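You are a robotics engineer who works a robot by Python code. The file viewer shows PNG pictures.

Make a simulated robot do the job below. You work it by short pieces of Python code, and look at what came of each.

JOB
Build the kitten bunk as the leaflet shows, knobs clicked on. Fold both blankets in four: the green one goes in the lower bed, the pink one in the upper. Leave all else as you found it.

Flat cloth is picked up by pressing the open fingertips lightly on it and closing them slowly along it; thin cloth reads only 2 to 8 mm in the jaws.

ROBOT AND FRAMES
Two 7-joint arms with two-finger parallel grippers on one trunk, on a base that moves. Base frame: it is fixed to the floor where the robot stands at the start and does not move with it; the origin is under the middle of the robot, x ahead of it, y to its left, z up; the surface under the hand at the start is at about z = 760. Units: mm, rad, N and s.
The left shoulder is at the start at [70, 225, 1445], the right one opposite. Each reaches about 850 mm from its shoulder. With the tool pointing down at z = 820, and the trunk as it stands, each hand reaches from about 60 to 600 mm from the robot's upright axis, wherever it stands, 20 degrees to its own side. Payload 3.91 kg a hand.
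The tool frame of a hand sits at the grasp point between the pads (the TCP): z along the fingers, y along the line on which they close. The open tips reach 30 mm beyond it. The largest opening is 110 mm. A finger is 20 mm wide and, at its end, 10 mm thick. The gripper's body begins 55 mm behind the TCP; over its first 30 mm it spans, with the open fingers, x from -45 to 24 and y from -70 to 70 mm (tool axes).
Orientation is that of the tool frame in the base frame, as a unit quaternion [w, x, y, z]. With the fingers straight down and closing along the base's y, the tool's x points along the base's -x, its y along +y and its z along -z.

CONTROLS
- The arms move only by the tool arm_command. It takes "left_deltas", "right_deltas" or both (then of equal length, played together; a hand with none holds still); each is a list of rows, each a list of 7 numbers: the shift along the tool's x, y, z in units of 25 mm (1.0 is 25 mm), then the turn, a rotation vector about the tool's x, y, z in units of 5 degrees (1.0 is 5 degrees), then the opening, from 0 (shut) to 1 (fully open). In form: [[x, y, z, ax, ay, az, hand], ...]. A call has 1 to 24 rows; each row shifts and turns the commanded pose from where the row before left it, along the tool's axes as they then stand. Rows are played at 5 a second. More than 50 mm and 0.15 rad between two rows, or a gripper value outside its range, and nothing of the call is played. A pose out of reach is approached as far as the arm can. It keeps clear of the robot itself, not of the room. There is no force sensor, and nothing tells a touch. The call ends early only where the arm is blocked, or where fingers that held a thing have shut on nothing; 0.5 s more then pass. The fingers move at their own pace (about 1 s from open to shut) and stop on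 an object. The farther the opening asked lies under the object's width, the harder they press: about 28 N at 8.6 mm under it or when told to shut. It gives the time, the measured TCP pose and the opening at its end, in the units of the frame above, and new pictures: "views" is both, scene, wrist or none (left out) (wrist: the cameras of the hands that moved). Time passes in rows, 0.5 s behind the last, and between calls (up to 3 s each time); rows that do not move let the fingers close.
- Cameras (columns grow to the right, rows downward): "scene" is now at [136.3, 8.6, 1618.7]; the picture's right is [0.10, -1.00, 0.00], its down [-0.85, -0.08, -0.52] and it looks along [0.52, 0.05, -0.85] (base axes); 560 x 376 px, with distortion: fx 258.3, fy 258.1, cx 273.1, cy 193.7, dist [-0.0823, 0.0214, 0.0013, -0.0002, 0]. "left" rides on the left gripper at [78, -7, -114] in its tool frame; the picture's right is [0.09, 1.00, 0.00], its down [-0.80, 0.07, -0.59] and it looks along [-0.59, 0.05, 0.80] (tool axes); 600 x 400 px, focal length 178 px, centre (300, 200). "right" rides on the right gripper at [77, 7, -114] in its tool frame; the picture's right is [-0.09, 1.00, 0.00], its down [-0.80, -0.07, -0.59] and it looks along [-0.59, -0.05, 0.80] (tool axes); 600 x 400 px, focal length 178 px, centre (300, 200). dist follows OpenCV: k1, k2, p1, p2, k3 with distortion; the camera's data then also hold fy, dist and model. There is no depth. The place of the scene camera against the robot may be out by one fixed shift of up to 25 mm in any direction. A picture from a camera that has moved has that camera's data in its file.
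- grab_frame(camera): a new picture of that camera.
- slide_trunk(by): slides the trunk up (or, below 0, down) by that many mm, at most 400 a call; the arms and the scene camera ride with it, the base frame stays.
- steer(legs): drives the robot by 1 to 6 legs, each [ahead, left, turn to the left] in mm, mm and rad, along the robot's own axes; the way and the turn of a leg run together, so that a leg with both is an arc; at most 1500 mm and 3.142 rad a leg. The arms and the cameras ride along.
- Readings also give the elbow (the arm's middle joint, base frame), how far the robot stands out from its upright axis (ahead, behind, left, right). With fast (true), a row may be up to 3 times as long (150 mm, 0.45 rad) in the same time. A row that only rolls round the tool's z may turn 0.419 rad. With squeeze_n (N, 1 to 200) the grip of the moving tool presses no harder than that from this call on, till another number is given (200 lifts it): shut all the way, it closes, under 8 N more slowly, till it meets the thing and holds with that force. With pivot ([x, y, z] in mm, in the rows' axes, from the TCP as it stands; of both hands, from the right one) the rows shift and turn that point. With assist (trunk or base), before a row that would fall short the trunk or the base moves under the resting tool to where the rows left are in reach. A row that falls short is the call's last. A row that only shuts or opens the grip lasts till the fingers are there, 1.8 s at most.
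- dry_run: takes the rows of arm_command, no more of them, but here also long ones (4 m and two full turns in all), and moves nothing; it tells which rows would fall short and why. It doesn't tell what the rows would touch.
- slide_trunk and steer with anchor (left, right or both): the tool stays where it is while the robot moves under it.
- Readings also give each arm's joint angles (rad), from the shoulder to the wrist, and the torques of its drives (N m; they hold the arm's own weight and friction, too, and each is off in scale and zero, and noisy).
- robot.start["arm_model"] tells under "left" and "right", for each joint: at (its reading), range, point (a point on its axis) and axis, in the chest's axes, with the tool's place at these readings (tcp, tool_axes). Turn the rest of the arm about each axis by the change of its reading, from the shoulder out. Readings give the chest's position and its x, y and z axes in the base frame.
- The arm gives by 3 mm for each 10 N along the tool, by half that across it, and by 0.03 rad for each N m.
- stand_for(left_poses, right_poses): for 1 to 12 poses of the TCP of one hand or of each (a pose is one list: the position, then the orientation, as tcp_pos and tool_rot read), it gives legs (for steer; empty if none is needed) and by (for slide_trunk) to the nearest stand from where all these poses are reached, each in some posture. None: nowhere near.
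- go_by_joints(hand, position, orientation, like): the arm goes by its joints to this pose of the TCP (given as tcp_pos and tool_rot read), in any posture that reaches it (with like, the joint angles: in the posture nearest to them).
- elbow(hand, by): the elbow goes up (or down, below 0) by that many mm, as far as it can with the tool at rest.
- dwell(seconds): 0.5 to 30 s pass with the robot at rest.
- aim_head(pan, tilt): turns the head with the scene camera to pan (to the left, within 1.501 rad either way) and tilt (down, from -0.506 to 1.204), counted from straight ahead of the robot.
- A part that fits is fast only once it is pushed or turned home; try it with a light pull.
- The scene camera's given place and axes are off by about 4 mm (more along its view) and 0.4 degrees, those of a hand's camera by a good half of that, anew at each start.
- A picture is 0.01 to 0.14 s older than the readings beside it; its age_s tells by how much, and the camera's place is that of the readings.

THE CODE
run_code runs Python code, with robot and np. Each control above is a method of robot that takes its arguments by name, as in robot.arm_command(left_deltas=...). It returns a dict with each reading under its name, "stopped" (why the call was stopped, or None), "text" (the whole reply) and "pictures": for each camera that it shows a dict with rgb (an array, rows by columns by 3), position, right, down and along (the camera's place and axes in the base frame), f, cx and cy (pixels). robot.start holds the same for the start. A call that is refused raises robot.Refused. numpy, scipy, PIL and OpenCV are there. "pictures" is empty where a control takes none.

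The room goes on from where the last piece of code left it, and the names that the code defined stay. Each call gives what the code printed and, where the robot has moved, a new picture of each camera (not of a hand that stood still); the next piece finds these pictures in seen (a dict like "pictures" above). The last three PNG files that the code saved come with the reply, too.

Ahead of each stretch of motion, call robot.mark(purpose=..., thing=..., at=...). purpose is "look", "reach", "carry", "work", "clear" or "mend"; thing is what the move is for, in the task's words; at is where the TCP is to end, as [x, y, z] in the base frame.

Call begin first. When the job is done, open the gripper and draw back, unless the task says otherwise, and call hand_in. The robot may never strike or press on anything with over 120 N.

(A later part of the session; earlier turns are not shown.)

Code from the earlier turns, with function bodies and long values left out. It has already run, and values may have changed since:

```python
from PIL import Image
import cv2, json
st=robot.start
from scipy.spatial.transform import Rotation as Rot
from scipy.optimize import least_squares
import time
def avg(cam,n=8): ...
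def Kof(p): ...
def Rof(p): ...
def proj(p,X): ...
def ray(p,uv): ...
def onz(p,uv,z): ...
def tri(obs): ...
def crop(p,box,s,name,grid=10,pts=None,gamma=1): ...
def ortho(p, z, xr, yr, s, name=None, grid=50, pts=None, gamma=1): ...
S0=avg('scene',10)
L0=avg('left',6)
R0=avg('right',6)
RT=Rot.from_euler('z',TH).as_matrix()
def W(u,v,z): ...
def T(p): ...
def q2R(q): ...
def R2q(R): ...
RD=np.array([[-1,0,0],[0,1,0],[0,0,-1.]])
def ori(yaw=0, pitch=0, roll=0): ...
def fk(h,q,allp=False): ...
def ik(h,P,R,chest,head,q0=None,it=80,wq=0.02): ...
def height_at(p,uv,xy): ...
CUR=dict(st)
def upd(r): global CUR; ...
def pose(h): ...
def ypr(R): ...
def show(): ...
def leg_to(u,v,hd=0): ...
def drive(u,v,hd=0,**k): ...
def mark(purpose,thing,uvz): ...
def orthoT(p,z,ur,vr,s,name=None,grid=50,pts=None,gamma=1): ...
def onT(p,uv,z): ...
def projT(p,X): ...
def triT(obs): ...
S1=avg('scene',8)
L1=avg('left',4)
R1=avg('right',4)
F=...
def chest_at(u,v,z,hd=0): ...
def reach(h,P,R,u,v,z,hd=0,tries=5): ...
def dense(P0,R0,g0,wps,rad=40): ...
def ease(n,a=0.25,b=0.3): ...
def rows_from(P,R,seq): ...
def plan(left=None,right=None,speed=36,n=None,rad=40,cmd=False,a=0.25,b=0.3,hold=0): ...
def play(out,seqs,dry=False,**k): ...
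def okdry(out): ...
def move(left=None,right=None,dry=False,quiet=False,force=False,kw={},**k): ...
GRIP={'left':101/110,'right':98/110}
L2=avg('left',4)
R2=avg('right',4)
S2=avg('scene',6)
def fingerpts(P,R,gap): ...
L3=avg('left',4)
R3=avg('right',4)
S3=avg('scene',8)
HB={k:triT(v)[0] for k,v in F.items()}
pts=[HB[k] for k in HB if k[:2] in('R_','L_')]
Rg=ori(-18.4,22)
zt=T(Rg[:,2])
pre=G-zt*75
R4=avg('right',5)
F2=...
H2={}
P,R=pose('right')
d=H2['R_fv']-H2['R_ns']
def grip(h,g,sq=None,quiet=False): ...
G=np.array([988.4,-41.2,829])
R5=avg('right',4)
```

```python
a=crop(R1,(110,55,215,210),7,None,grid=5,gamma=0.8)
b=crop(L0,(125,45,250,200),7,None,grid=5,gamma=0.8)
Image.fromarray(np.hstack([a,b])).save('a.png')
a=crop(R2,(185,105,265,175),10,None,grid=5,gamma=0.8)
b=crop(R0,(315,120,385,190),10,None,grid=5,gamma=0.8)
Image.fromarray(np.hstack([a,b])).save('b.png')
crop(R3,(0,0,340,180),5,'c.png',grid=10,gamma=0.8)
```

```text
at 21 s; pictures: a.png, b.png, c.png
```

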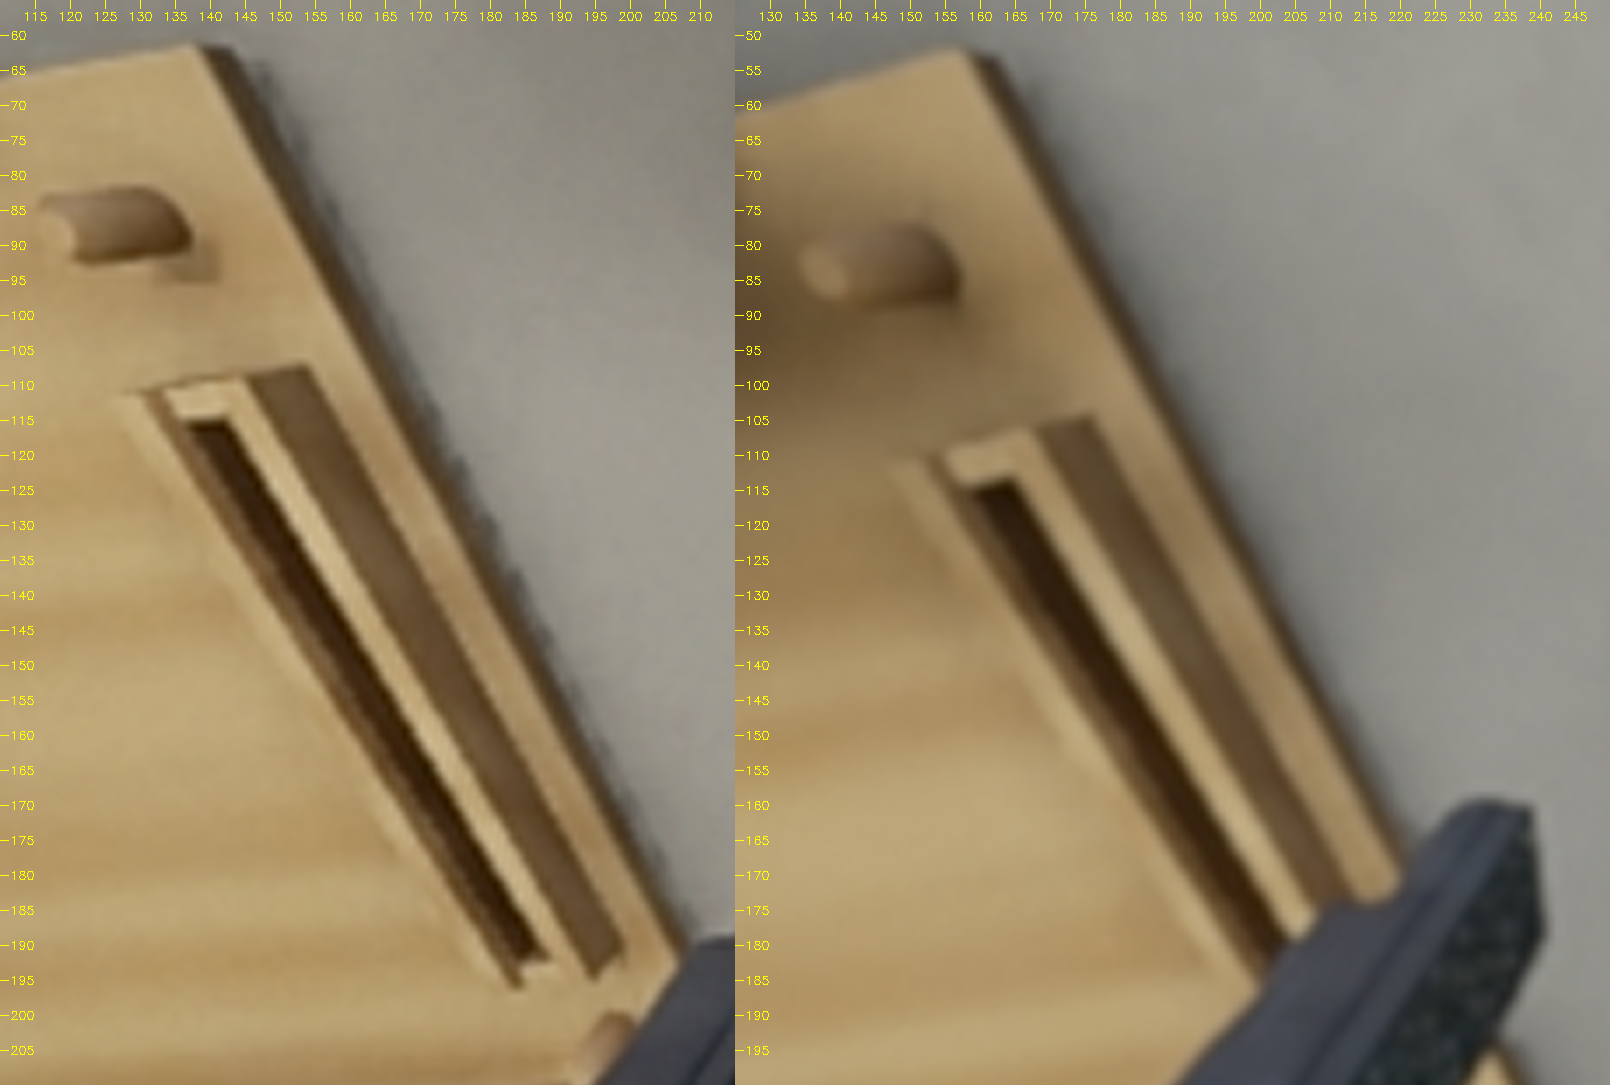

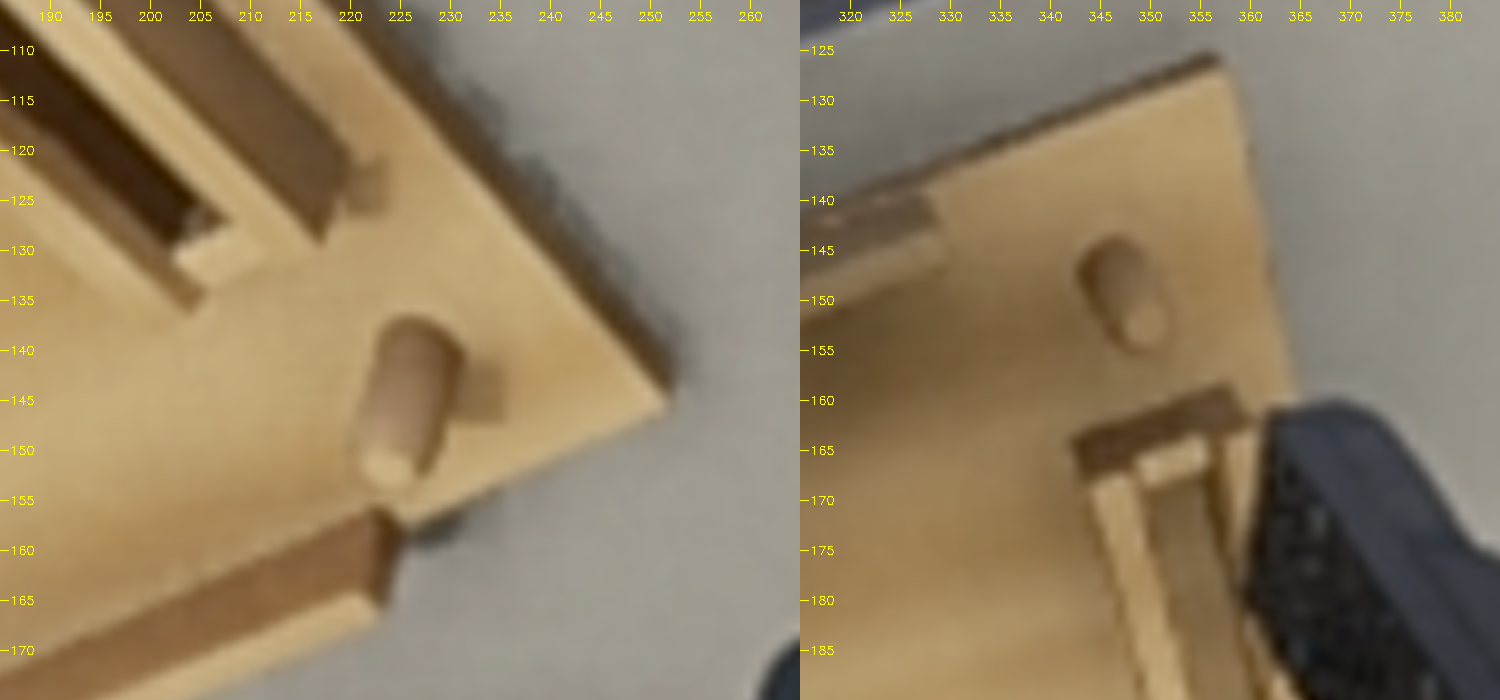

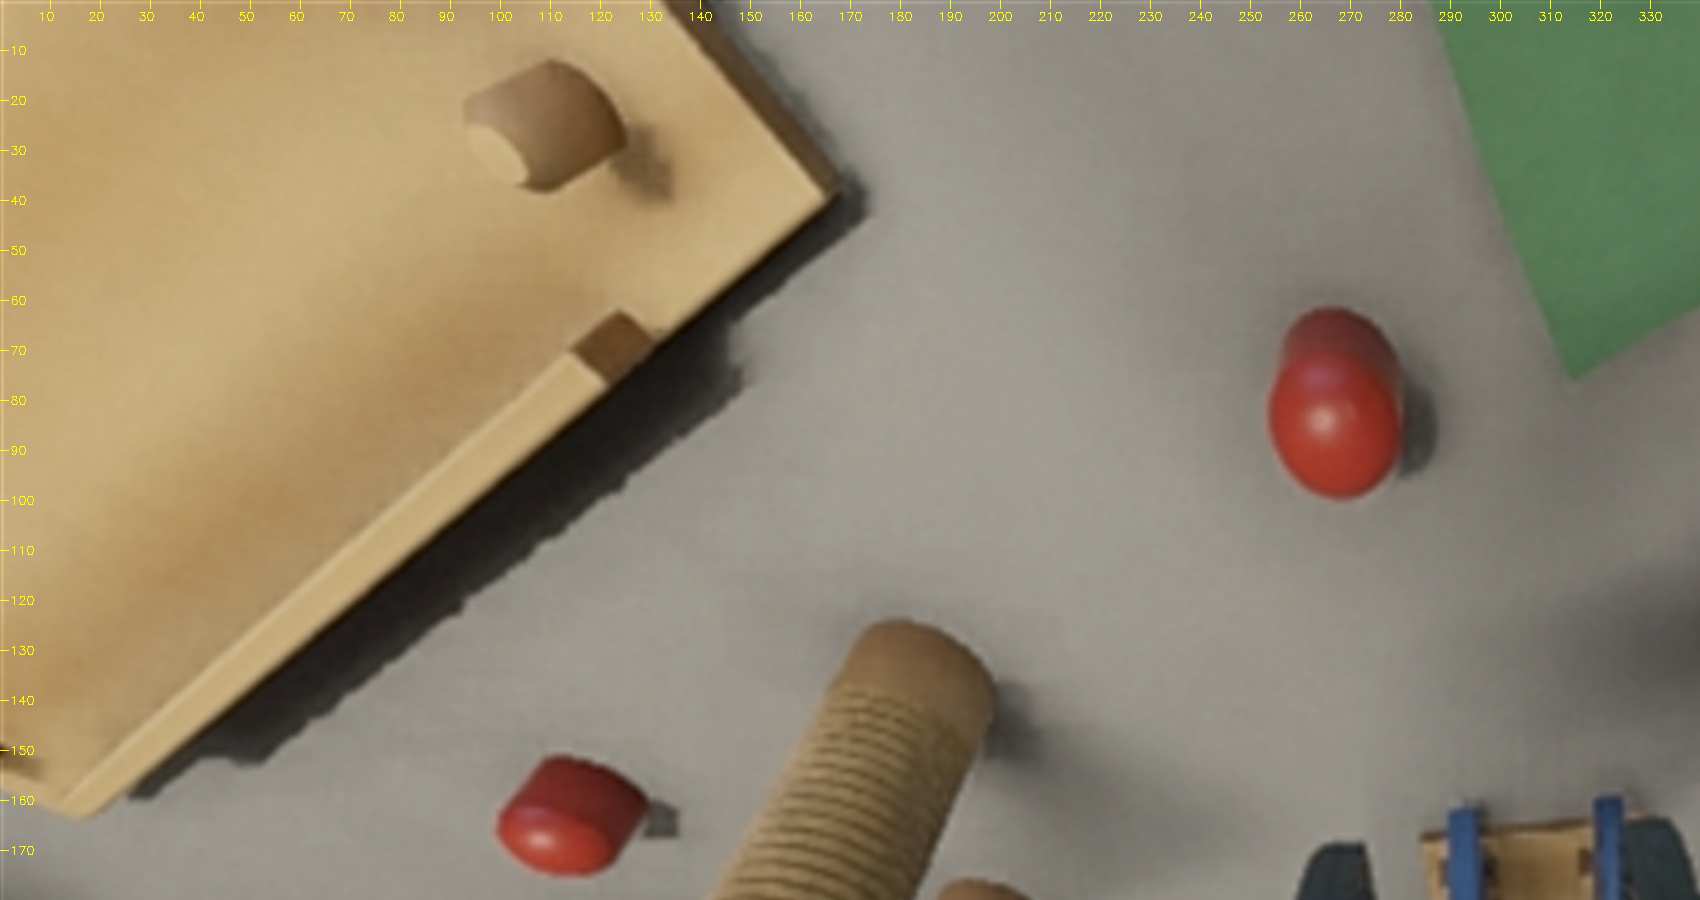

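```python
for p,c,s in [(S0,'s',0),(L0,'l',0),(R0,'r',0),(S1,'s',1),(L1,'l',1),(R1,'r',1),(S2,'s',1),(L2,'l',1),(R2,'r',1),(S3,'s',2),(L3,'l',2),(R3,'r',2),(R4,'r',2),(R5,'r',2)]:
    p['cam']=c;p['stand']=s
def refine(p,uv,w=3):
    g=cv2.cvtColor(p['rgb'],cv2.COLOR_RGB2LAB)[...,1].astype(np.float32)
    c=cv2.cornerSubPix(g,np.float32([[uv]]),(w,w),(-1,-1),(3,40,0.01))[0,0]; return tuple(c)
OB={
'cNL':[(R1,(138,61.4)),(L0,(157.3,52)),(R0,(357.5,126.8))],
'cNLb':[(R1,(143,62)),(L0,(161.7,53.3)),(R0,(356.5,125.3))],
'cFL':[(R2,(251.7,145.8)),(R3,(165,40.3)),(L0,(242.7,212.7))],
'pNL':[(R1,(117.5,88.2)),(L0,(137.5,83.5)),(R0,(349,152.3))],
'pFL':[(R2,(224,151.8)),(R3,(99.5,31))],
'pFR':[(R1,(54,222.8)),(R2,(103.5,206.5)),(L0,(80.5,238.5))],
'sLn':[(R1,(145,109)),(L0,(167.3,106.3)),(R0,(361,162.3))],
'sLnb':[(R1,(153.7,107.2)),(L0,(176,104.3)),(R0,(357.7,158.3))],
'sLf':[(R1,(195,195)),(R2,(217.2,129.3))],
'sLfb':[(R1,(199.3,190)),(R2,(220.3,121.5))],
'sRn':[(R1,(130.3,110.8)),(L0,(151.7,110)),(R0,(348,167))],
'sRf':[(R1,(183.8,196.2)),(R2,(204.2,136.3))],
'railBL':[(R2,(223.3,166.3)),(R3,(121.7,76.7))],
'railBR':[(R2,(126,207.2)),(R3,(16,163.5)),(R1,(78.5,228))],
'gFR':[(R2,(340.3,156.3)),(R3,(314.7,76.3)),(S3,(341.3,227.7)),(S0,(223.7,173.7))],
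'gNR':[(R0,(441.5,97.5)),(R1,(236.7,56.2)),(L0,(267,34)),(S0,(229.8,269)),(S1,(335.2,309))],
'gFL':[(L0,(498,208)),(L2,(444.5,132.3)),(L3,(325,121.5)),(S0,(109.8,190))],
'gNL':[(L2,(123.7,98)),(R1,(550.5,15.5)),(S0,(90.5,290.5)),(S1,(189.3,294.8))],
'P3tip':F['P3tip'],
}
for k in F:
    if k[:2] in('R_','L_'): OB[k]=F[k]+(F2[k] if k in F2 and k!='L_fv' else [])
OB['L_nb']=OB['L_nb']+[(R5,(390.5,12.8))]; OB['L_ns']=OB['L_ns']+[(R4,(382,80))]; OB['L_nt']=OB['L_nt']+[(R4,(392,133.5))]
MNT={'s':np.zeros(6),'l':np.zeros(6),'r':np.zeros(6)}
def corr(p,m,dpic=None,dst=None):
    q=dict(p); R=Rof(p).T; pos=np.array(p['position'],float)
    pos=pos+R@m[:3]; R=R@Rot.from_rotvec(m[3:]).as_matrix()
    if dpic is not None: pos=pos+dpic[:3]; R=Rot.from_rotvec(dpic[3:]).as_matrix()@R
    if dst is not None:
        Rz=Rot.from_euler('z',dst[2]).as_matrix(); c=np.array([500,100,0.]); pos=Rz@(pos-c)+c+np.array([dst[0],dst[1],0]); R=Rz@R
    q['position']=pos;q['right'],q['down'],q['along']=R.T; return q
def toolcam(h):
    # nominal camera in tool frame, from the start picture
    P=np.array(st[h+'_tcp_pos']);R=q2R(st[h+'_tool_rot']);p=st['pictures'][h];q=dict(p)
    q['position']=R.T@(p['position']-P)
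    for k in('right','down','along'): q[k]=R.T@p[k]
    return q
TC={'l':toolcam('left'),'r':toolcam('right')}
FING=[('r',(10,-22,30),(273.0,168.4)),('r',(10,22,30),(324.0,164.2)),('l',(10,-30.5,30),(266.8,162.0)),('l',(10,30.5,30),(337.0,168.2))]
def BA(OB,sd_st=2.0,verbose=True):
    pics=[];
    for v in OB.values():
        for p,_ in v:
            if not any(p is q for q in pics): pics.append(p)
    names=list(OB); ns=max(p['stand'] for p in pics)+1
    X0=np.array([tri(OB[k])[0] for k in names])
    per=[[(j,uv) for j,k in enumerate(names) for q,uv in OB[k] if q is p] for p in pics]
    sm={'s':np.r_[[8]*3,[.007]*3],'l':np.r_[[2]*3,[.004]*3],'r':np.r_[[2]*3,[.004]*3]}
    sp=np.r_[[.6]*3,[.0015]*3]; ss=np.array([sd_st,sd_st,sd_st*.001])
    def un(x):
        m={c:x[6*i:6*i+6]*sm[c] for i,c in enumerate('slr')}; i=18
        dp=x[i:i+6*len(pics)].reshape(-1,6)*sp; i+=6*len(pics)
        ds=x[i:i+3*ns].reshape(-1,3)*ss; i+=3*ns
        return m,dp,ds,X0+x[i:].reshape(-1,3),i
    def res(x):
        m,dp,ds,X,i=un(x); out=[x[:i]]
        for k,p in enumerate(pics):
            q=corr(p,m[p['cam']],dp[k],ds[p['stand']]); js=[j for j,_ in per[k]]
            out.append(((proj(q,X[js])-np.array([uv for _,uv in per[k]]))/0.45).ravel())
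        for c,Xt,uv in FING: out.append((proj(corr(TC[c],m[c]),Xt)[0]-uv)/0.6)
        return np.concatenate(out)
    x=np.zeros(18+6*len(pics)+3*ns+X0.size)
    s=least_squares(res,x,loss='soft_l1',max_nfev=15); m,dp,ds,X,i=un(s.x)
    if verbose:
        print('rms',np.sqrt(np.mean(s.fun[i:]**2))*.45)
        for c in m: print(c,m[c][:3],np.degrees(m[c][3:]))
        print('stands',ds*[1,1,57.3])
    return m,{k:T(X[j]) for j,k in enumerate(names)},ds
t0=time.time(); MNT,PT,DS=BA(OB); print(time.time()-t0)
for k,v in PT.items(): print(k,v)
```

```text
rms 0.23355844193761938
s [-9.75 -0.56  1.19] [ 0.06  0.22 -0.31]
l [-1.33  0.23  0.79] [-0.02  0.12  0.02]
r [ 0.04 -1.68 -1.42] [-0.22  0.1   0.15]
stands [[ 0.2  -0.96 -0.  ]
 [ 0.42  0.12  0.01]
 [-0.62  0.81 -0.01]]
4.043681621551514
cNL [380.4  -71.65 770.71]
cNLb [380.96 -71.36 761.1 ]
cFL [679.84 -62.05 769.81]
pNL [ 410.56 -100.45  801.81]
pFL [650.88 -90.07 803.28]
pFR [ 666.37 -461.41  797.27]
sLn [442.39 -81.34 795.62]
sLnb [443.14 -81.97 773.11]
sLf [621.11 -79.31 789.83]
sLfb [623.05 -81.4  766.  ]
sRn [ 442.97 -107.28  795.77]
sRf [ 623.39 -108.26  787.61]
railBL [ 681.41 -121.34  795.43]
railBR [ 688.89 -416.16  799.3 ]
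gFR [783.69  77.45 759.72]
gNR [386.85  80.24 758.02]
gFL [776.31 537.47 758.86]
gNL [382.46 540.83 761.8 ]
P3tip [ 843.54 -390.96  997.22]
R_nb [910.42 -14.48 765.98]
R_ns [912.76 -15.41 835.78]
R_nt [924.6  -19.02 874.93]
R_fv [1011.99  -47.85  838.18]
R_ft [1049.51  -59.34  876.23]
L_nb [929.15  42.02 765.32]
L_ns [931.18  42.63 836.29]
L_nt [943.57  38.29 874.94]
L_fv [1028.11   11.66  838.94]
L_ft [1068.65   -2.16  875.6 ]
at 21 s; pictures: none, as the robot has not moved
```

```python
def BA(OB,extra=None,sd_st=1.5,verbose=True):
    pics=[];
    for v in OB.values():
        for p,_ in v:
            if not any(p is q for q in pics): pics.append(p)
    names=list(OB); ns=max(p['stand'] for p in pics)+1
    X0=np.array([tri(OB[k])[0] if len(OB[k])>1 else onz(OB[k][0][0],OB[k][0][1],790)[0] for k in names])
    per=[[(j,uv) for j,k in enumerate(names) for q,uv in OB[k] if q is p] for p in pics]
    sm={'s':np.r_[[8]*3,[.007]*3],'l':np.r_[[2]*3,[.004]*3],'r':np.r_[[2]*3,[.004]*3]}
    sp=np.r_[[.6]*3,[.0015]*3]; ss=np.array([sd_st,sd_st,sd_st*.001])
    def un(x):
        m={c:x[6*i:6*i+6]*sm[c] for i,c in enumerate('slr')}; i=18
        dp=x[i:i+6*len(pics)].reshape(-1,6)*sp; i+=6*len(pics)
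        ds=x[i:i+3*ns].reshape(-1,3)*ss; i+=3*ns
        return m,dp,ds,X0+x[i:].reshape(-1,3),i
    def res(x):
        m,dp,ds,X,i=un(x); out=[x[:i]]
        for k,p in enumerate(pics):
            q=corr(p,m[p['cam']],dp[k],ds[p['stand']]); js=[j for j,_ in per[k]]
            out.append(((proj(q,X[js])-np.array([uv for _,uv in per[k]]))/0.35).ravel())
        for c,Xt,uv in FING: out.append((proj(corr(TC[c],m[c]),Xt)[0]-uv)/0.5)
        if extra: out.append(np.array(extra(dict(zip(names,X@RT))),float))
        return np.concatenate(out)
    x=np.zeros(18+6*len(pics)+3*ns+X0.size)
    s=least_squares(res,x,loss='soft_l1',max_nfev=20); m,dp,ds,X,i=un(s.x)
    if verbose:
        print('rms',np.sqrt(np.mean(s.fun[i:]**2))*.35)
        for c in m: print(c,m[c][:3],np.degrees(m[c][3:]))
        print('stands',ds*[1,1,57.3])
    return m,{k:T(X[j]) for j,k in enumerate(names)},ds
def extra(P):
    e=[]
    for g in (['cNL','cFL','sLnb','sLfb'],['pNL','pFL','pFR'],['sLn','sLf','sRn','sRf'],['gFR','gNR','gFL','gNL'],['railBL','railBR'],['R_nt','R_ft','L_nt','L_ft']):
        z=np.array([P[k][2] for k in g]); e+=list((z-z.mean())/0.4)
    e+=list((P['cNL']-P['cNLb'])[:2]/.4)+list((P['sLn']-P['sLnb'])[:2]/.4)+list((P['sLf']-P['sLfb'])[:2]/.4)
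    return e
MNT,PT,DS=BA(OB,extra)
for k,v in PT.items(): print(k,v)
def C(p): return corr(p,MNT[p['cam']])
```

```text
rms 0.26410163062711284
s [-9.35 -0.65  1.48] [ 0.05  0.21 -0.33]
l [-1.6   0.08  1.26] [-0.03  0.22  0.07]
r [-0.42 -1.75 -0.65] [-0.18  0.15  0.16]
stands [[ 0.87 -3.14 -0.01]
 [ 0.85 -1.18 -0.04]
 [ 0.05 -0.53 -0.  ]]
cNL [381.09 -73.81 770.11]
cNLb [381.31 -73.84 759.46]
cFL [680.35 -63.62 770.19]
pNL [ 411.13 -102.91  800.69]
pFL [651.46 -93.38 800.99]
pFR [ 663.42 -453.52  800.81]
sLn [443.29 -84.92 792.73]
sLnb [443.66 -84.96 770.53]
sLf [620.19 -79.41 792.33]
sLfb [620.43 -79.53 770.45]
sRn [ 443.7  -110.93  792.82]
sRf [ 620.81 -105.64  792.55]
railBL [ 681.96 -122.7   795.52]
railBR [ 690.29 -423.48  795.87]
gFR [784.15  75.48 759.05]
gNR [387.49  78.25 758.79]
gFL [776.83 536.05 759.06]
gNL [382.96 539.71 759.38]
P3tip [ 844.57 -393.74  996.17]
R_nb [911.24 -16.5  764.71]
R_ns [913.68 -17.54 834.54]
R_nt [925.49 -21.12 873.98]
R_fv [1013.17  -50.01  836.99]
R_ft [1051.39  -62.54  874.24]
L_nb [929.89  40.2  764.32]
L_ns [932.03  40.74 835.29]
L_nt [944.45  36.36 874.06]
L_fv [1029.39    9.33  837.65]
L_ft [1070.19   -4.74  874.15]
at 21 s; pictures: none, as the robot has not moved
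```

```python
mark('carry','headboard',(531.9,-98.7,866))
move(right=[((988.9,-41.9,870),None),((960,-35,900),None)],speed=25,rad=15,quiet=True)
drive(150,305,0)
Rs=ori(1.9,21.92)
move(right=[((600,-85,895),Rs),((531.9,-98.7,880),Rs),((531.9,-98.7,864),Rs)],rad=25)
R6=avg('right',5); S4=avg('scene',6); R6['cam']='r';R6['stand']=3
crop(R6,(200,0,400,230),5,'r.png',gamma=0.8)
```

```text
t 24.5 stopped None base uv [149.73 305.83] head 0.1 chest z 1292.4 out [700.0, 260.0, 380.0, 340.0]
  left [617.88 566.65 819.4 ] ypr [-90.33   0.02   0.16] gap 61.0 elb [ 315.49  511.69 1008.  ] q [ 0.26 -0.1   0.47  1.41 -1.46 -1.77 -0.55] tq [10.66  0.58 -3.07  6.68  0.08 -0.09  0.14]
  right [826.55  20.35 900.6 ] ypr [-18.41  21.92  -0.05] gap 11.6 elb [ 395.53   50.14 1052.  ] q [ 0.57  0.1  -0.04  1.14  0.02 -1.33  0.3 ] tq [18.04  1.4   0.31  8.09  0.06  0.49  0.04]
rows 12
t 29.2 stopped None base uv [149.73 305.83] head 0.1 chest z 1292.3 out [520.0, 260.0, 380.0, 570.0]
  left [617.86 565.42 819.9 ] ypr [-90.33   0.02   0.16] gap 61.0 elb [ 315.75  512.66 1008.  ] q [ 0.27 -0.09  0.47  1.4  -1.46 -1.77 -0.55] tq [10.6   0.93 -2.83  6.88  0.08 -0.1   0.07]
  right [531.78 -98.78 863.4 ] ypr [ 1.67 21.95  0.28] gap 11.6 elb [ 159.49 -188.82 1176.  ] q [-0.61  1.11  0.22  1.96 -0.86 -0.5   1.45] tq [5.48 9.03 6.74 3.78 0.77 0.01 0.08]
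at 29 s; pictures: scene, right, left, r.png
```

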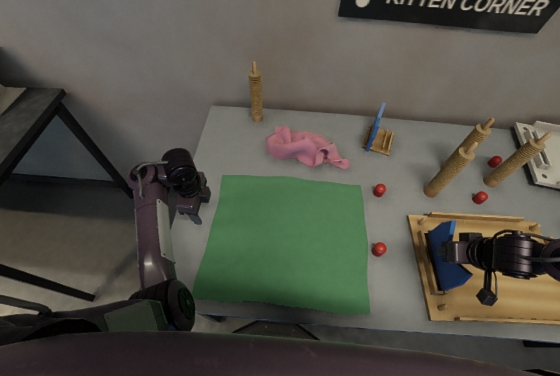

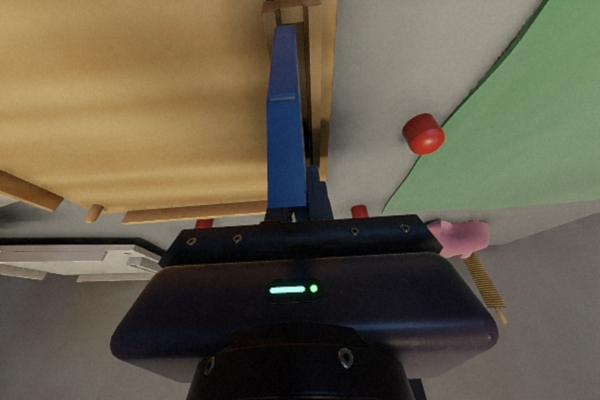

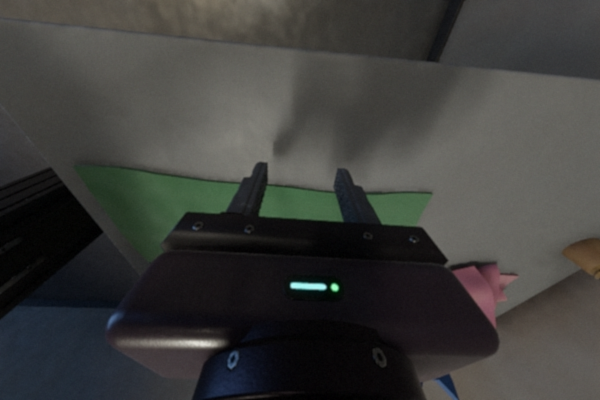

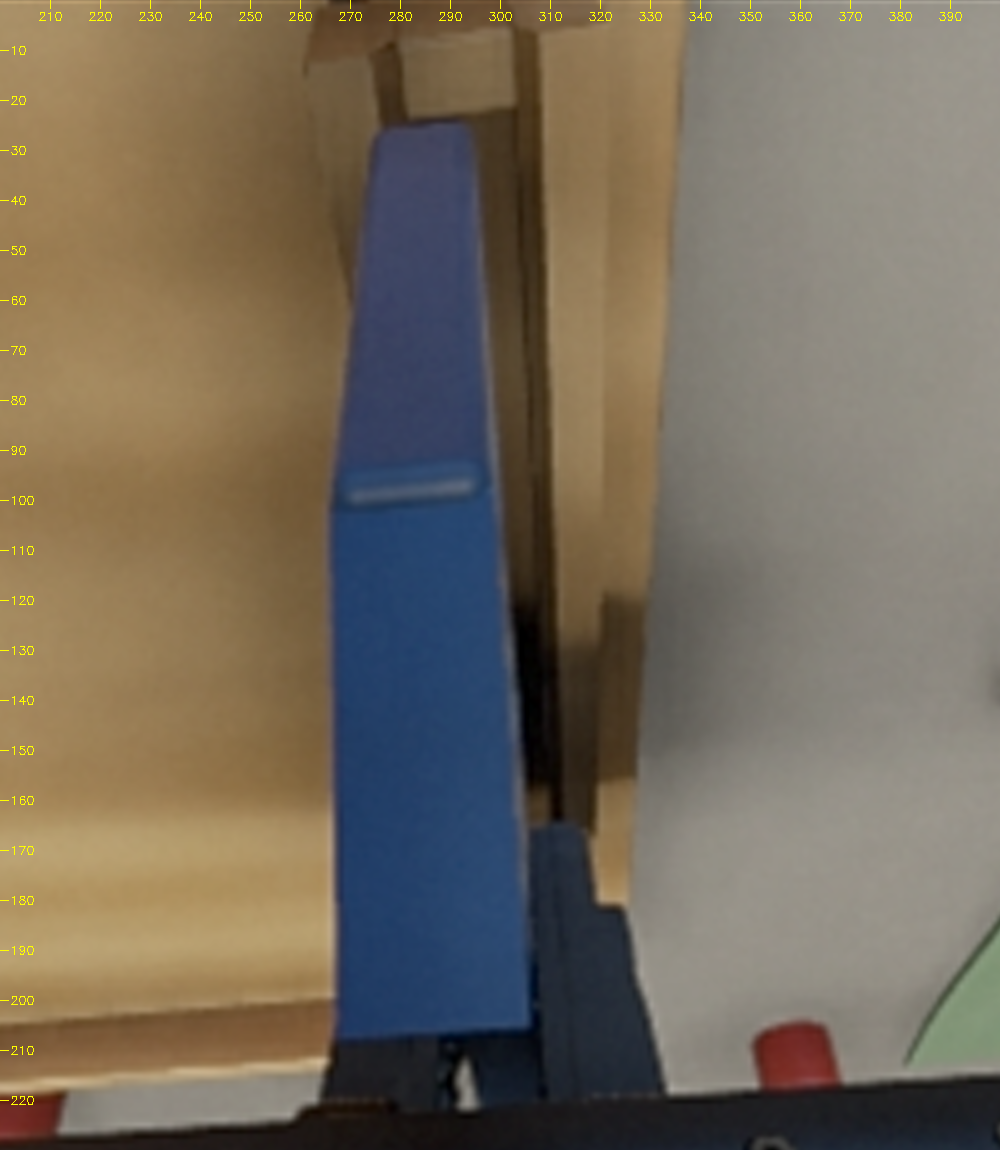

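```python
c=C(R6)
for z in(786,789,792.6):
    print(z,'block inner',onT(c,[(281.3,23.3),(302.8,21.3)],z).round(1).tolist(),'block outer',onT(c,[(280,8.5),(302.7,5.6)],z).round(1).tolist(),'far',onT(c,[(308,158)],z))
print('lip',onT(c,[(274,11.3),(308,7),(311.3,120),(261,13),(321.8,5)],792.6))
print('hb bottom',onT(c,[(274.7,26),(294,24.3)],863.4-63.9))
print('hb tip',onT(c,[(267,207.5),(306,205.3)],863.4-63.9+109.7))
print('edge',onT(c,[(336.7,2),(327,160)],770.2))
print('pFR',onT(c,[(90.5,220.5)],801))
crop(R6,(255,0,345,50),16,'r.png',gamma=0.7,grid=5)
```

```text
786 block inner [[452.5, -103.4, 786.0], [452.4, -90.0, 786.0]] block outer [[446.1, -103.3, 786.0], [445.7, -89.8, 786.0]] far [[570.36 -88.03 786.  ]]
789 block inner [[451.8, -103.3, 789.0], [451.7, -90.1, 789.0]] block outer [[445.5, -103.2, 789.0], [445.1, -89.9, 789.0]] far [[567.33 -88.19 789.  ]]
792.6 block inner [[450.9, -103.1, 792.6], [450.8, -90.2, 792.6]] block outer [[444.8, -103.0, 792.6], [444.4, -90.1, 792.6]] far [[563.68 -88.38 792.6 ]]
lip [[ 445.67 -106.58  792.6 ]
 [ 445.09  -87.07  792.6 ]
 [ 516.22  -84.86  792.6 ]
 [ 445.92 -114.13  792.6 ]
 [ 444.76  -79.26  792.6 ]]
hb bottom [[ 450.15 -106.71  799.5 ]
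 [ 450.1   -95.6   799.5 ]]
hb tip [[ 467.2  -108.57  909.2 ]
 [ 467.3   -95.56  909.2 ]]
edge [[448.41 -67.05 770.2 ]
 [592.37 -61.83 770.2 ]]
pFR [[ 663.87 -445.45  801.  ]]
at 29 s; pictures: r.png
```

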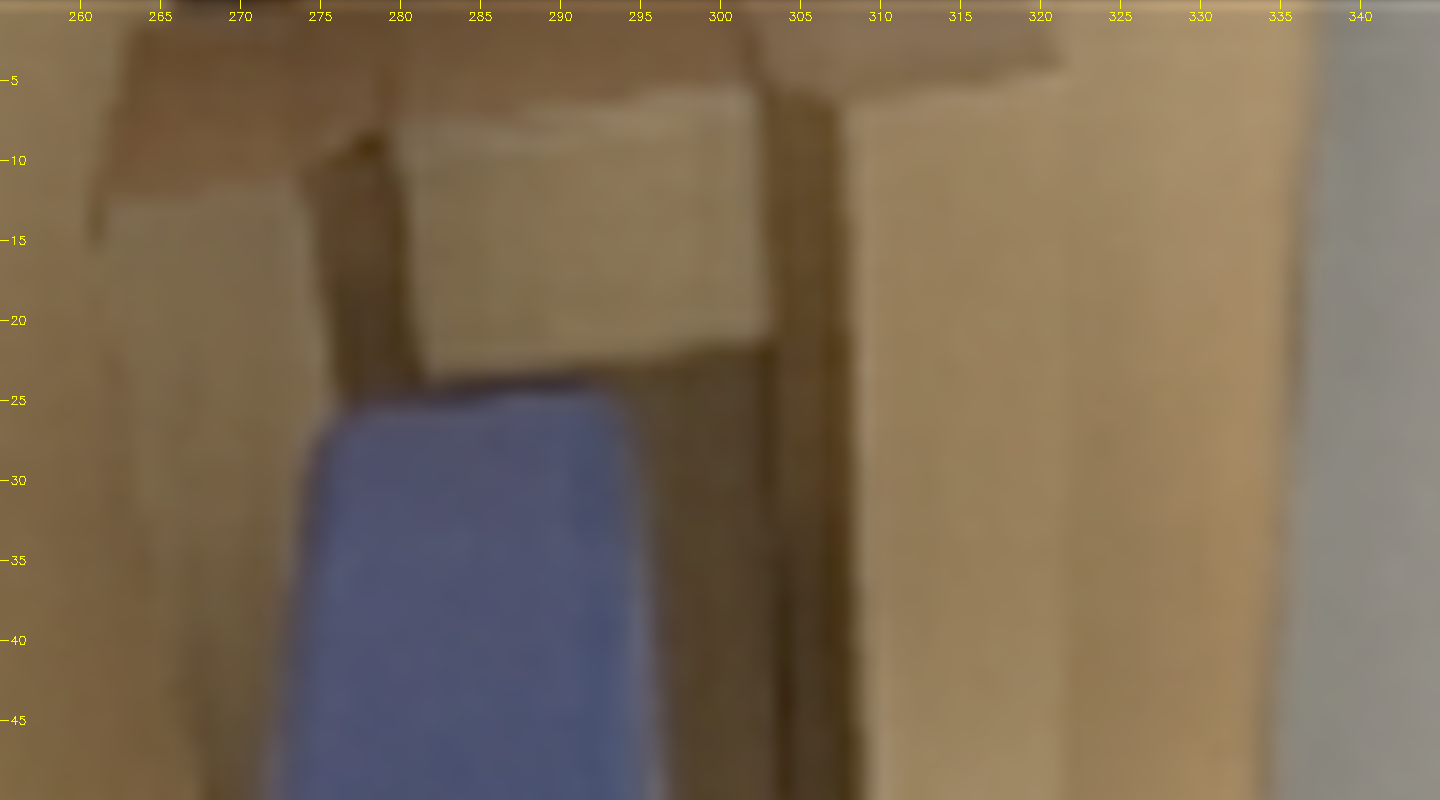

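```python
mark('carry','headboard',(534.8,-94.0,834))
move(right=[((534.8,-94.0,860),Rs),((534.8,-94.0,846),Rs)],n=6,rad=2)
R7=avg('right',3)
crop(R7,(200,0,400,230),4,'r.png',gamma=0.8)
```

```text
rows 6
t 30.6 stopped None base uv [149.73 305.83] head 0.1 chest z 1292.3 out [520.0, 260.0, 380.0, 570.0]
  left [617.79 565.54 819.9 ] ypr [-90.33   0.02   0.16] gap 61.0 elb [ 315.75  512.66 1008.  ] q [ 0.27 -0.09  0.47  1.4  -1.46 -1.77 -0.55] tq [10.73  0.46 -2.6   6.98  0.05 -0.16  0.09]
  right [535.26 -93.51 845.9 ] ypr [ 1.89 22.   -0.24] gap 11.6 elb [ 164.39 -185.99 1166.  ] q [-0.54  1.09  0.12  1.92 -0.81 -0.53  1.41] tq [5.16 9.43 6.71 3.87 0.74 0.01 0.02]
at 31 s; pictures: scene, right, r.png
```

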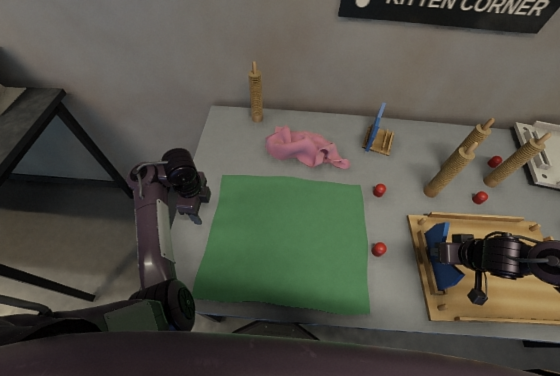

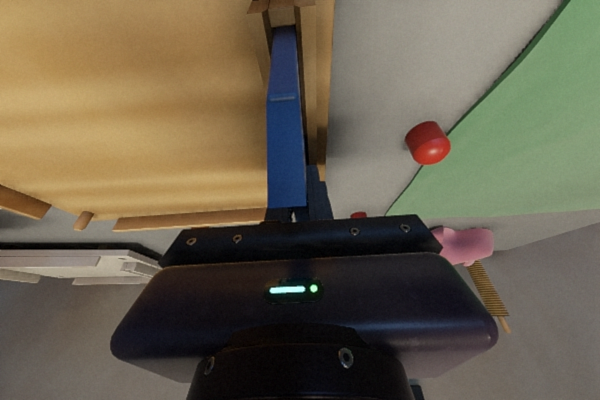

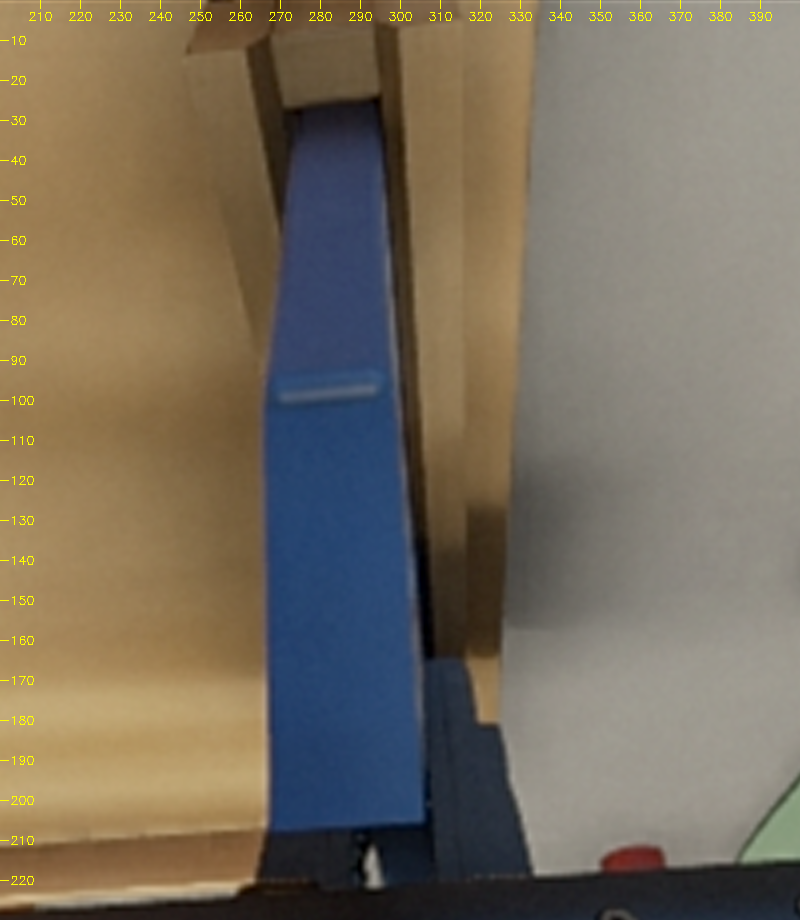

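```python
def force(h,tq0):
    q=np.array(CUR[h+'_joint angles']); p,r,pts,axs=fk(h,q,True)
    Rc=np.array(CUR['chest axes']).T
    J=np.r_[np.cross(axs,p-pts).T/1000,axs.T]
    dt=np.array(CUR[h+'_joint torques'])-tq0
    wt=1/np.array([.6,.6,.4,.4,.1,.1,.08])
    f=np.linalg.lstsq(J[:3].T*wt[:,None],dt*wt,rcond=None)[0]
    return T(Rc@f)   # force the hand exerts, table frame
def tq(h): return np.array(CUR[h+'_joint torques'])
t0=tq('right')
mark('work','headboard',(534.8,-94.0,831))
move(right=[((534.8,-94.0,830.5),Rs)],n=5,cmd=True)
print(force('right',t0))
R8=avg('right',3)
crop(R8,(200,0,400,230),4,'r.png',gamma=0.8)
```

```text
rows 5
t 31.8 stopped None base uv [149.73 305.83] head 0.1 chest z 1292.6 out [520.0, 260.0, 380.0, 560.0]
  left [617.03 566.16 820.  ] ypr [-90.33   0.02   0.16] gap 61.0 elb [ 316.01  513.62 1008.  ] q [ 0.27 -0.09  0.46  1.4  -1.46 -1.76 -0.55] tq [11.12  1.11 -3.05  6.7   0.07 -0.03  0.12]
  right [535.48 -93.46 837.1 ] ypr [ 1.89 22.   -0.24] gap 11.6 elb [ 166.13 -183.36 1160.  ] q [-0.51  1.08  0.08  1.89 -0.79 -0.53  1.38] tq [ 1.29  7.1   2.51  1.36  0.08  0.17 -0.04]
[  3.79   1.34 -16.31]
at 32 s; pictures: scene, right, r.png
```

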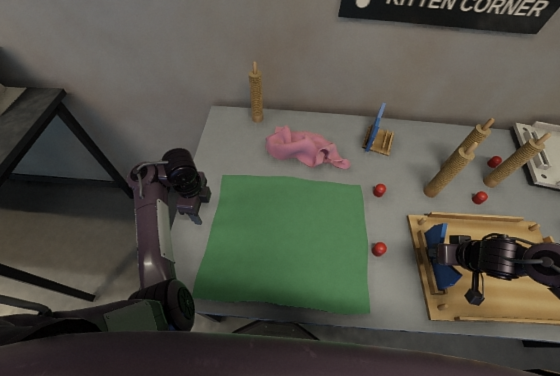

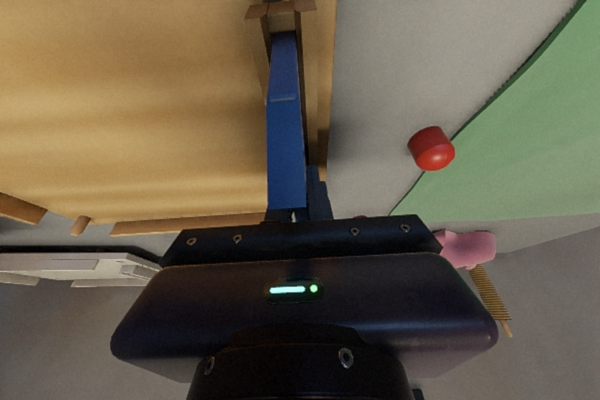

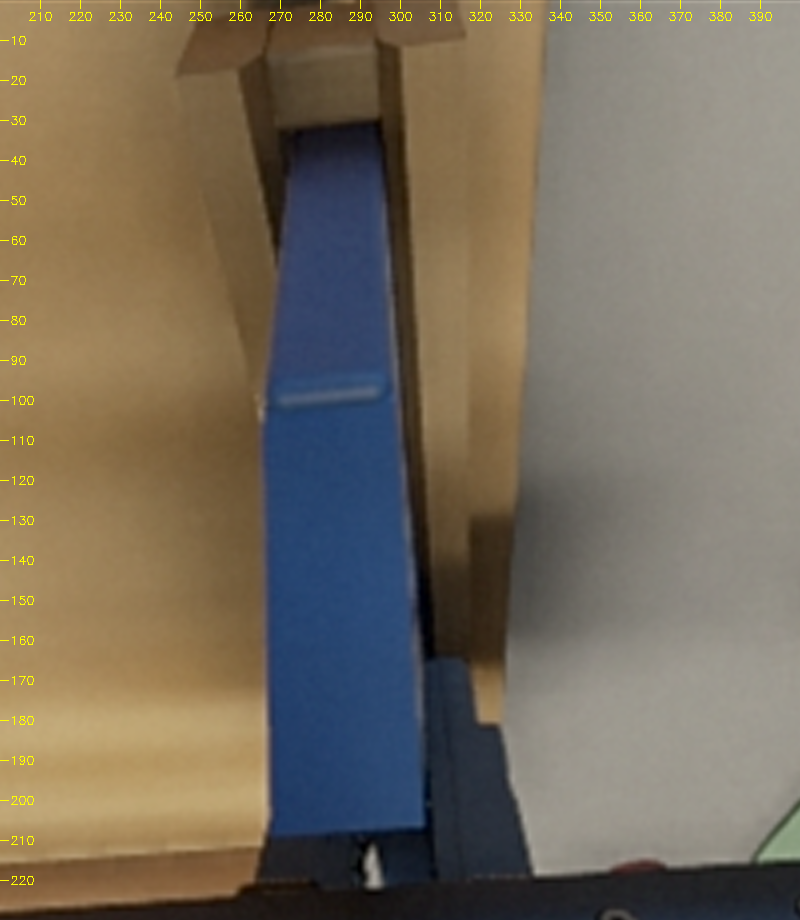

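```python
move(right=[((534.8,-94.0,822.5),Rs)],n=3,cmd=True)
print(force('right',t0))
R9=avg('right',3)
crop(R9,(200,0,400,230),4,'r.png',gamma=0.8)
```

```text
rows 3
t 32.6 stopped None base uv [149.61 305.76] head 0.1 chest z 1292.7 out [520.0, 260.0, 380.0, 560.0]
  left [616.14 566.71 820.4 ] ypr [-90.4    0.04   0.32] gap 61.0 elb [ 317.23  514.33 1009.  ] q [ 0.27 -0.08  0.46  1.39 -1.46 -1.76 -0.54] tq [11.21  0.96 -3.05  6.74  0.09 -0.06  0.13]
  right [535.51 -93.36 836.8 ] ypr [ 1.83 22.45 -0.42] gap 11.6 elb [ 166.39 -182.39 1159.  ] q [-0.5   1.07  0.07  1.88 -0.78 -0.53  1.36] tq [-1.19  4.42 -2.01 -0.86 -0.47  0.38 -0.06]
[  8.65   3.08 -32.87]
at 33 s; pictures: scene, r.png
```

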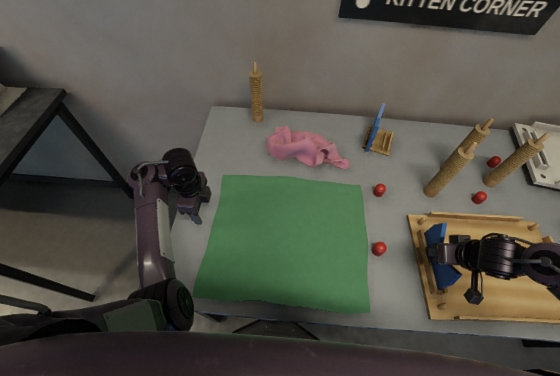

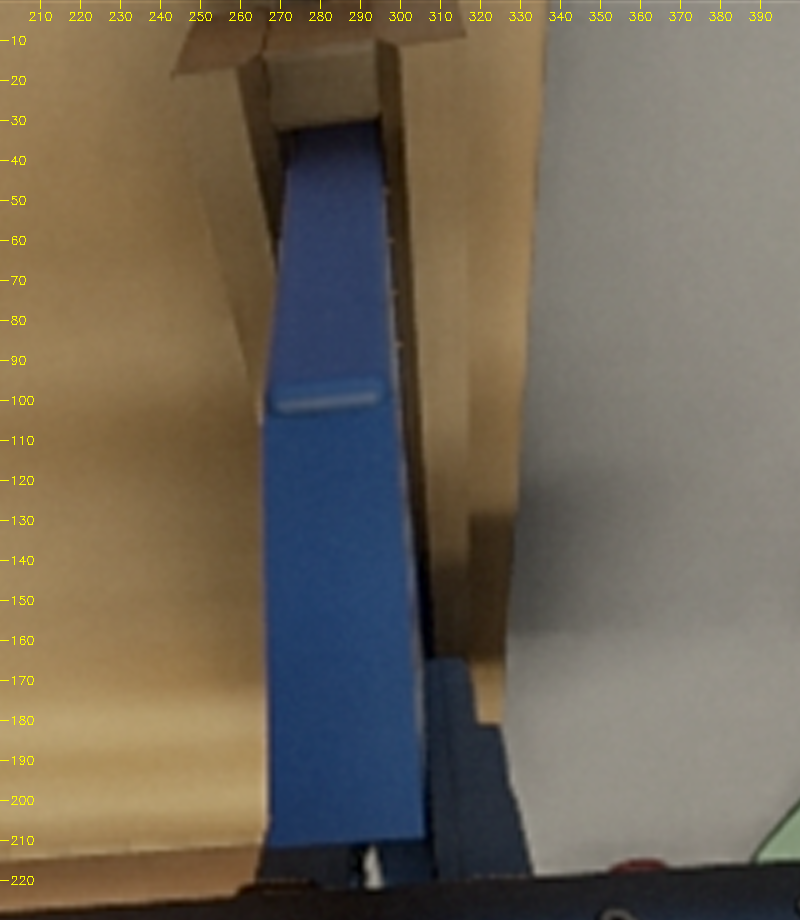

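```python
S4['cam']='s';S4['stand']=3
orthoT(C(S4),761,(330,1080),(-30,640),1.6,'o.png')
def gcorners(p,col='green',z=761):
    hsv=cv2.cvtColor(p['rgb'],cv2.COLOR_RGB2HSV)
    m=((hsv[...,0]>45)&(hsv[...,0]<85)&(hsv[...,1]>55)) if col=='green' else (((hsv[...,0]>150)|(hsv[...,0]<2))&(hsv[...,1]>50)&(hsv[...,1]<150))
    cs,_=cv2.findContours(m.astype(np.uint8),cv2.RETR_EXTERNAL,cv2.CHAIN_APPROX_NONE); c=max(cs,key=cv2.contourArea)[:,0,:]
    X=onT(C(p),c,z); out={}
    for k,d in dict(NL=(-1,1),NR=(-1,-1),FL=(1,1),FR=(1,-1)).items(): out[k]=X[np.argmax(X[:,:2]@np.array(d))][:2].round(0)
    return out,X
g,X=gcorners(S4); print(g)
for v in (100,110,200,310,420,510,520):
    s=X[np.abs(X[:,1]-v)<4]; print(v,s[:,0].min().round(),s[:,0].max().round())
```

```text
{'NL': array([348., 558.]), 'NR': array([389.,  82.]), 'FL': array([774., 534.]), 'FR': array([779.,  80.])}
100 385.0 777.0
110 381.0 776.0
200 381.0 779.0
310 386.0 789.0
420 382.0 782.0
510 380.0 777.0
520 382.0 776.0
at 33 s; pictures: o.png
```

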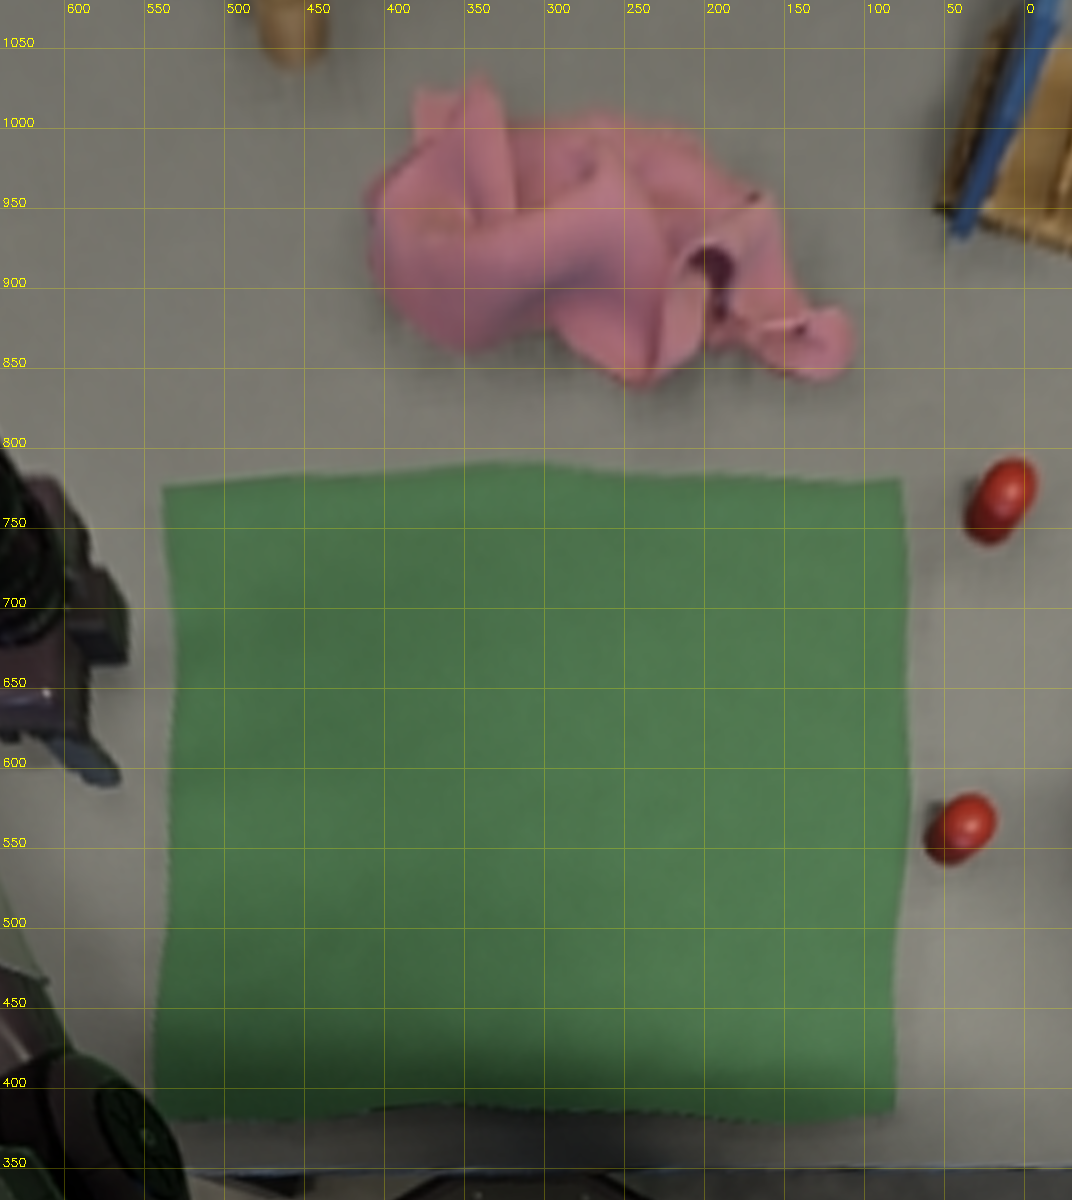

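```python
def ori2(yaw=0,tu=0,tv=0):
    # fingers lean to +u by tu, to +v by tv (deg); yaw about own axis
    return RT@Rot.from_euler('y',-np.radians(tu)).as_matrix()@Rot.from_euler('x',np.radians(tv)).as_matrix()@Rot.from_euler('z',np.radians(yaw)).as_matrix()@RD
def tipwp(tip,R,g=None): return (np.array(tip,float)-30*T(R[:,2]),R,g)
def drypath(left=None,right=None):
    out={}
    for h,w in(('left',left),('right',right)):
        if w is None: continue
        P,R=pose(h); out[h]=rows_from(P,R,[(W(*x[0]),x[1],0.4) for x in w])
    n=max(len(v) for v in out.values())
    for v in out.values(): v+=[[0,0,0,0,0,0,0.4]]*(n-len(v))
    return robot.dry_run(**{h+'_deltas':v for h,v in out.items()})['text']
def foldpath(v,yaw):
    return [tipwp((746,v,800),ori2(yaw)),tipwp((746,v,760),ori2(yaw)),tipwp((726,v,760),ori2(yaw)),tipwp((626,v,862),ori2(yaw,10)),tipwp((580,v,880),ori2(yaw,20)),tipwp((520,v,850),ori2(yaw,30)),tipwp((436,v,778),ori2(yaw,40)),tipwp((400,v,830),ori2(yaw,40))]
for yl in(-90,):
    print('L',yl,drypath(left=foldpath(505,yl)))
for yr in(90,-90):
    print('R',yr,drypath(right=[((510,-94,930),Rs),((620,20,930),ori2(yr/2,10))]+foldpath(110,yr)))
```

```text
L -90 every row is in reach
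R 90 every row is in reach
R -90 right hand would fall short: row 3, 6 (row 3: joint 5, 7 at its end (1 is at the shoulder); short by 142.0 mm and 0.628 rad; another posture of the arm reaches the last pose; with assist the robot looks for a place from which the rows are in reach)
at 33 s; pictures: scene
```

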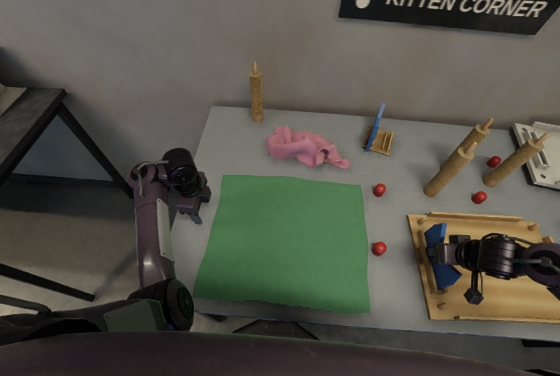

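```python
mark('clear','headboard',(515,-94,930))
move(right=[((535,-93.7,836.5),Rs,0.0)],n=2,cmd=True,quiet=True)
grip('right',0.36,quiet=True)
mark('reach','green blanket',(746,110,815))
move(right=[((522,-94,885),Rs,0.38),((530,-85,945),Rs,0.41),((660,50,920),ori2(55,8),0.41),((746,110,850),ori2(90),0.41),((746,110,815),ori2(90),0.41)],
     left=[((700,525,835),ori2(-90),0.45),((746,505,830),ori2(-90),0.41),((746,505,815),ori2(-90),0.41)],rad=30)
def snap(n=4,stand=None):
    global STAND
    o=[]
    for c,k in(('scene','s'),('left','l'),('right','r')):
        p=avg(c,n); p['cam']=k; p['stand']=STAND; o.append(p)
    return o
STAND=3
S,L,R_=snap()
print(onT(C(L),[(0,0)],761))
a=orthoT(C(L),761,(650,850),(420,620),3.5,None,grid=25); b=orthoT(C(R_),761,(650,850),(0,200),3.5,None,grid=25)
Image.fromarray(np.hstack([a,b])).save('a.png')
crop(S,(380,180,560,340),6,'s.png')
```

```text
rows 22
t 40.0 stopped None base uv [149.73 305.83] head 0.1 chest z 1292.4 out [650.0, 260.0, 310.0, 350.0]
  left [746.46 505.62 814.7 ] ypr [-89.92  -0.     0.  ] gap 44.8 elb [ 411.87  558.29 1062.  ] q [ 0.63  0.1  -0.06  0.86 -0.9  -1.43 -0.68] tq [15.04 -0.06  0.79  7.7   0.   -0.12  0.07]
  right [746.19 108.61 813.7 ] ypr [89.67  0.02  0.16] gap 44.6 elb [ 488.81   15.78 1179.  ] q [ 1.17  0.28 -1.51  0.64 -1.22 -0.18  0.32] tq [19.86  0.65  4.3   1.12 -0.15 -0.06  0.07]
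[[545.86 599.81 761.  ]]
at 40 s; pictures: scene, right, left, a.png, s.png
```

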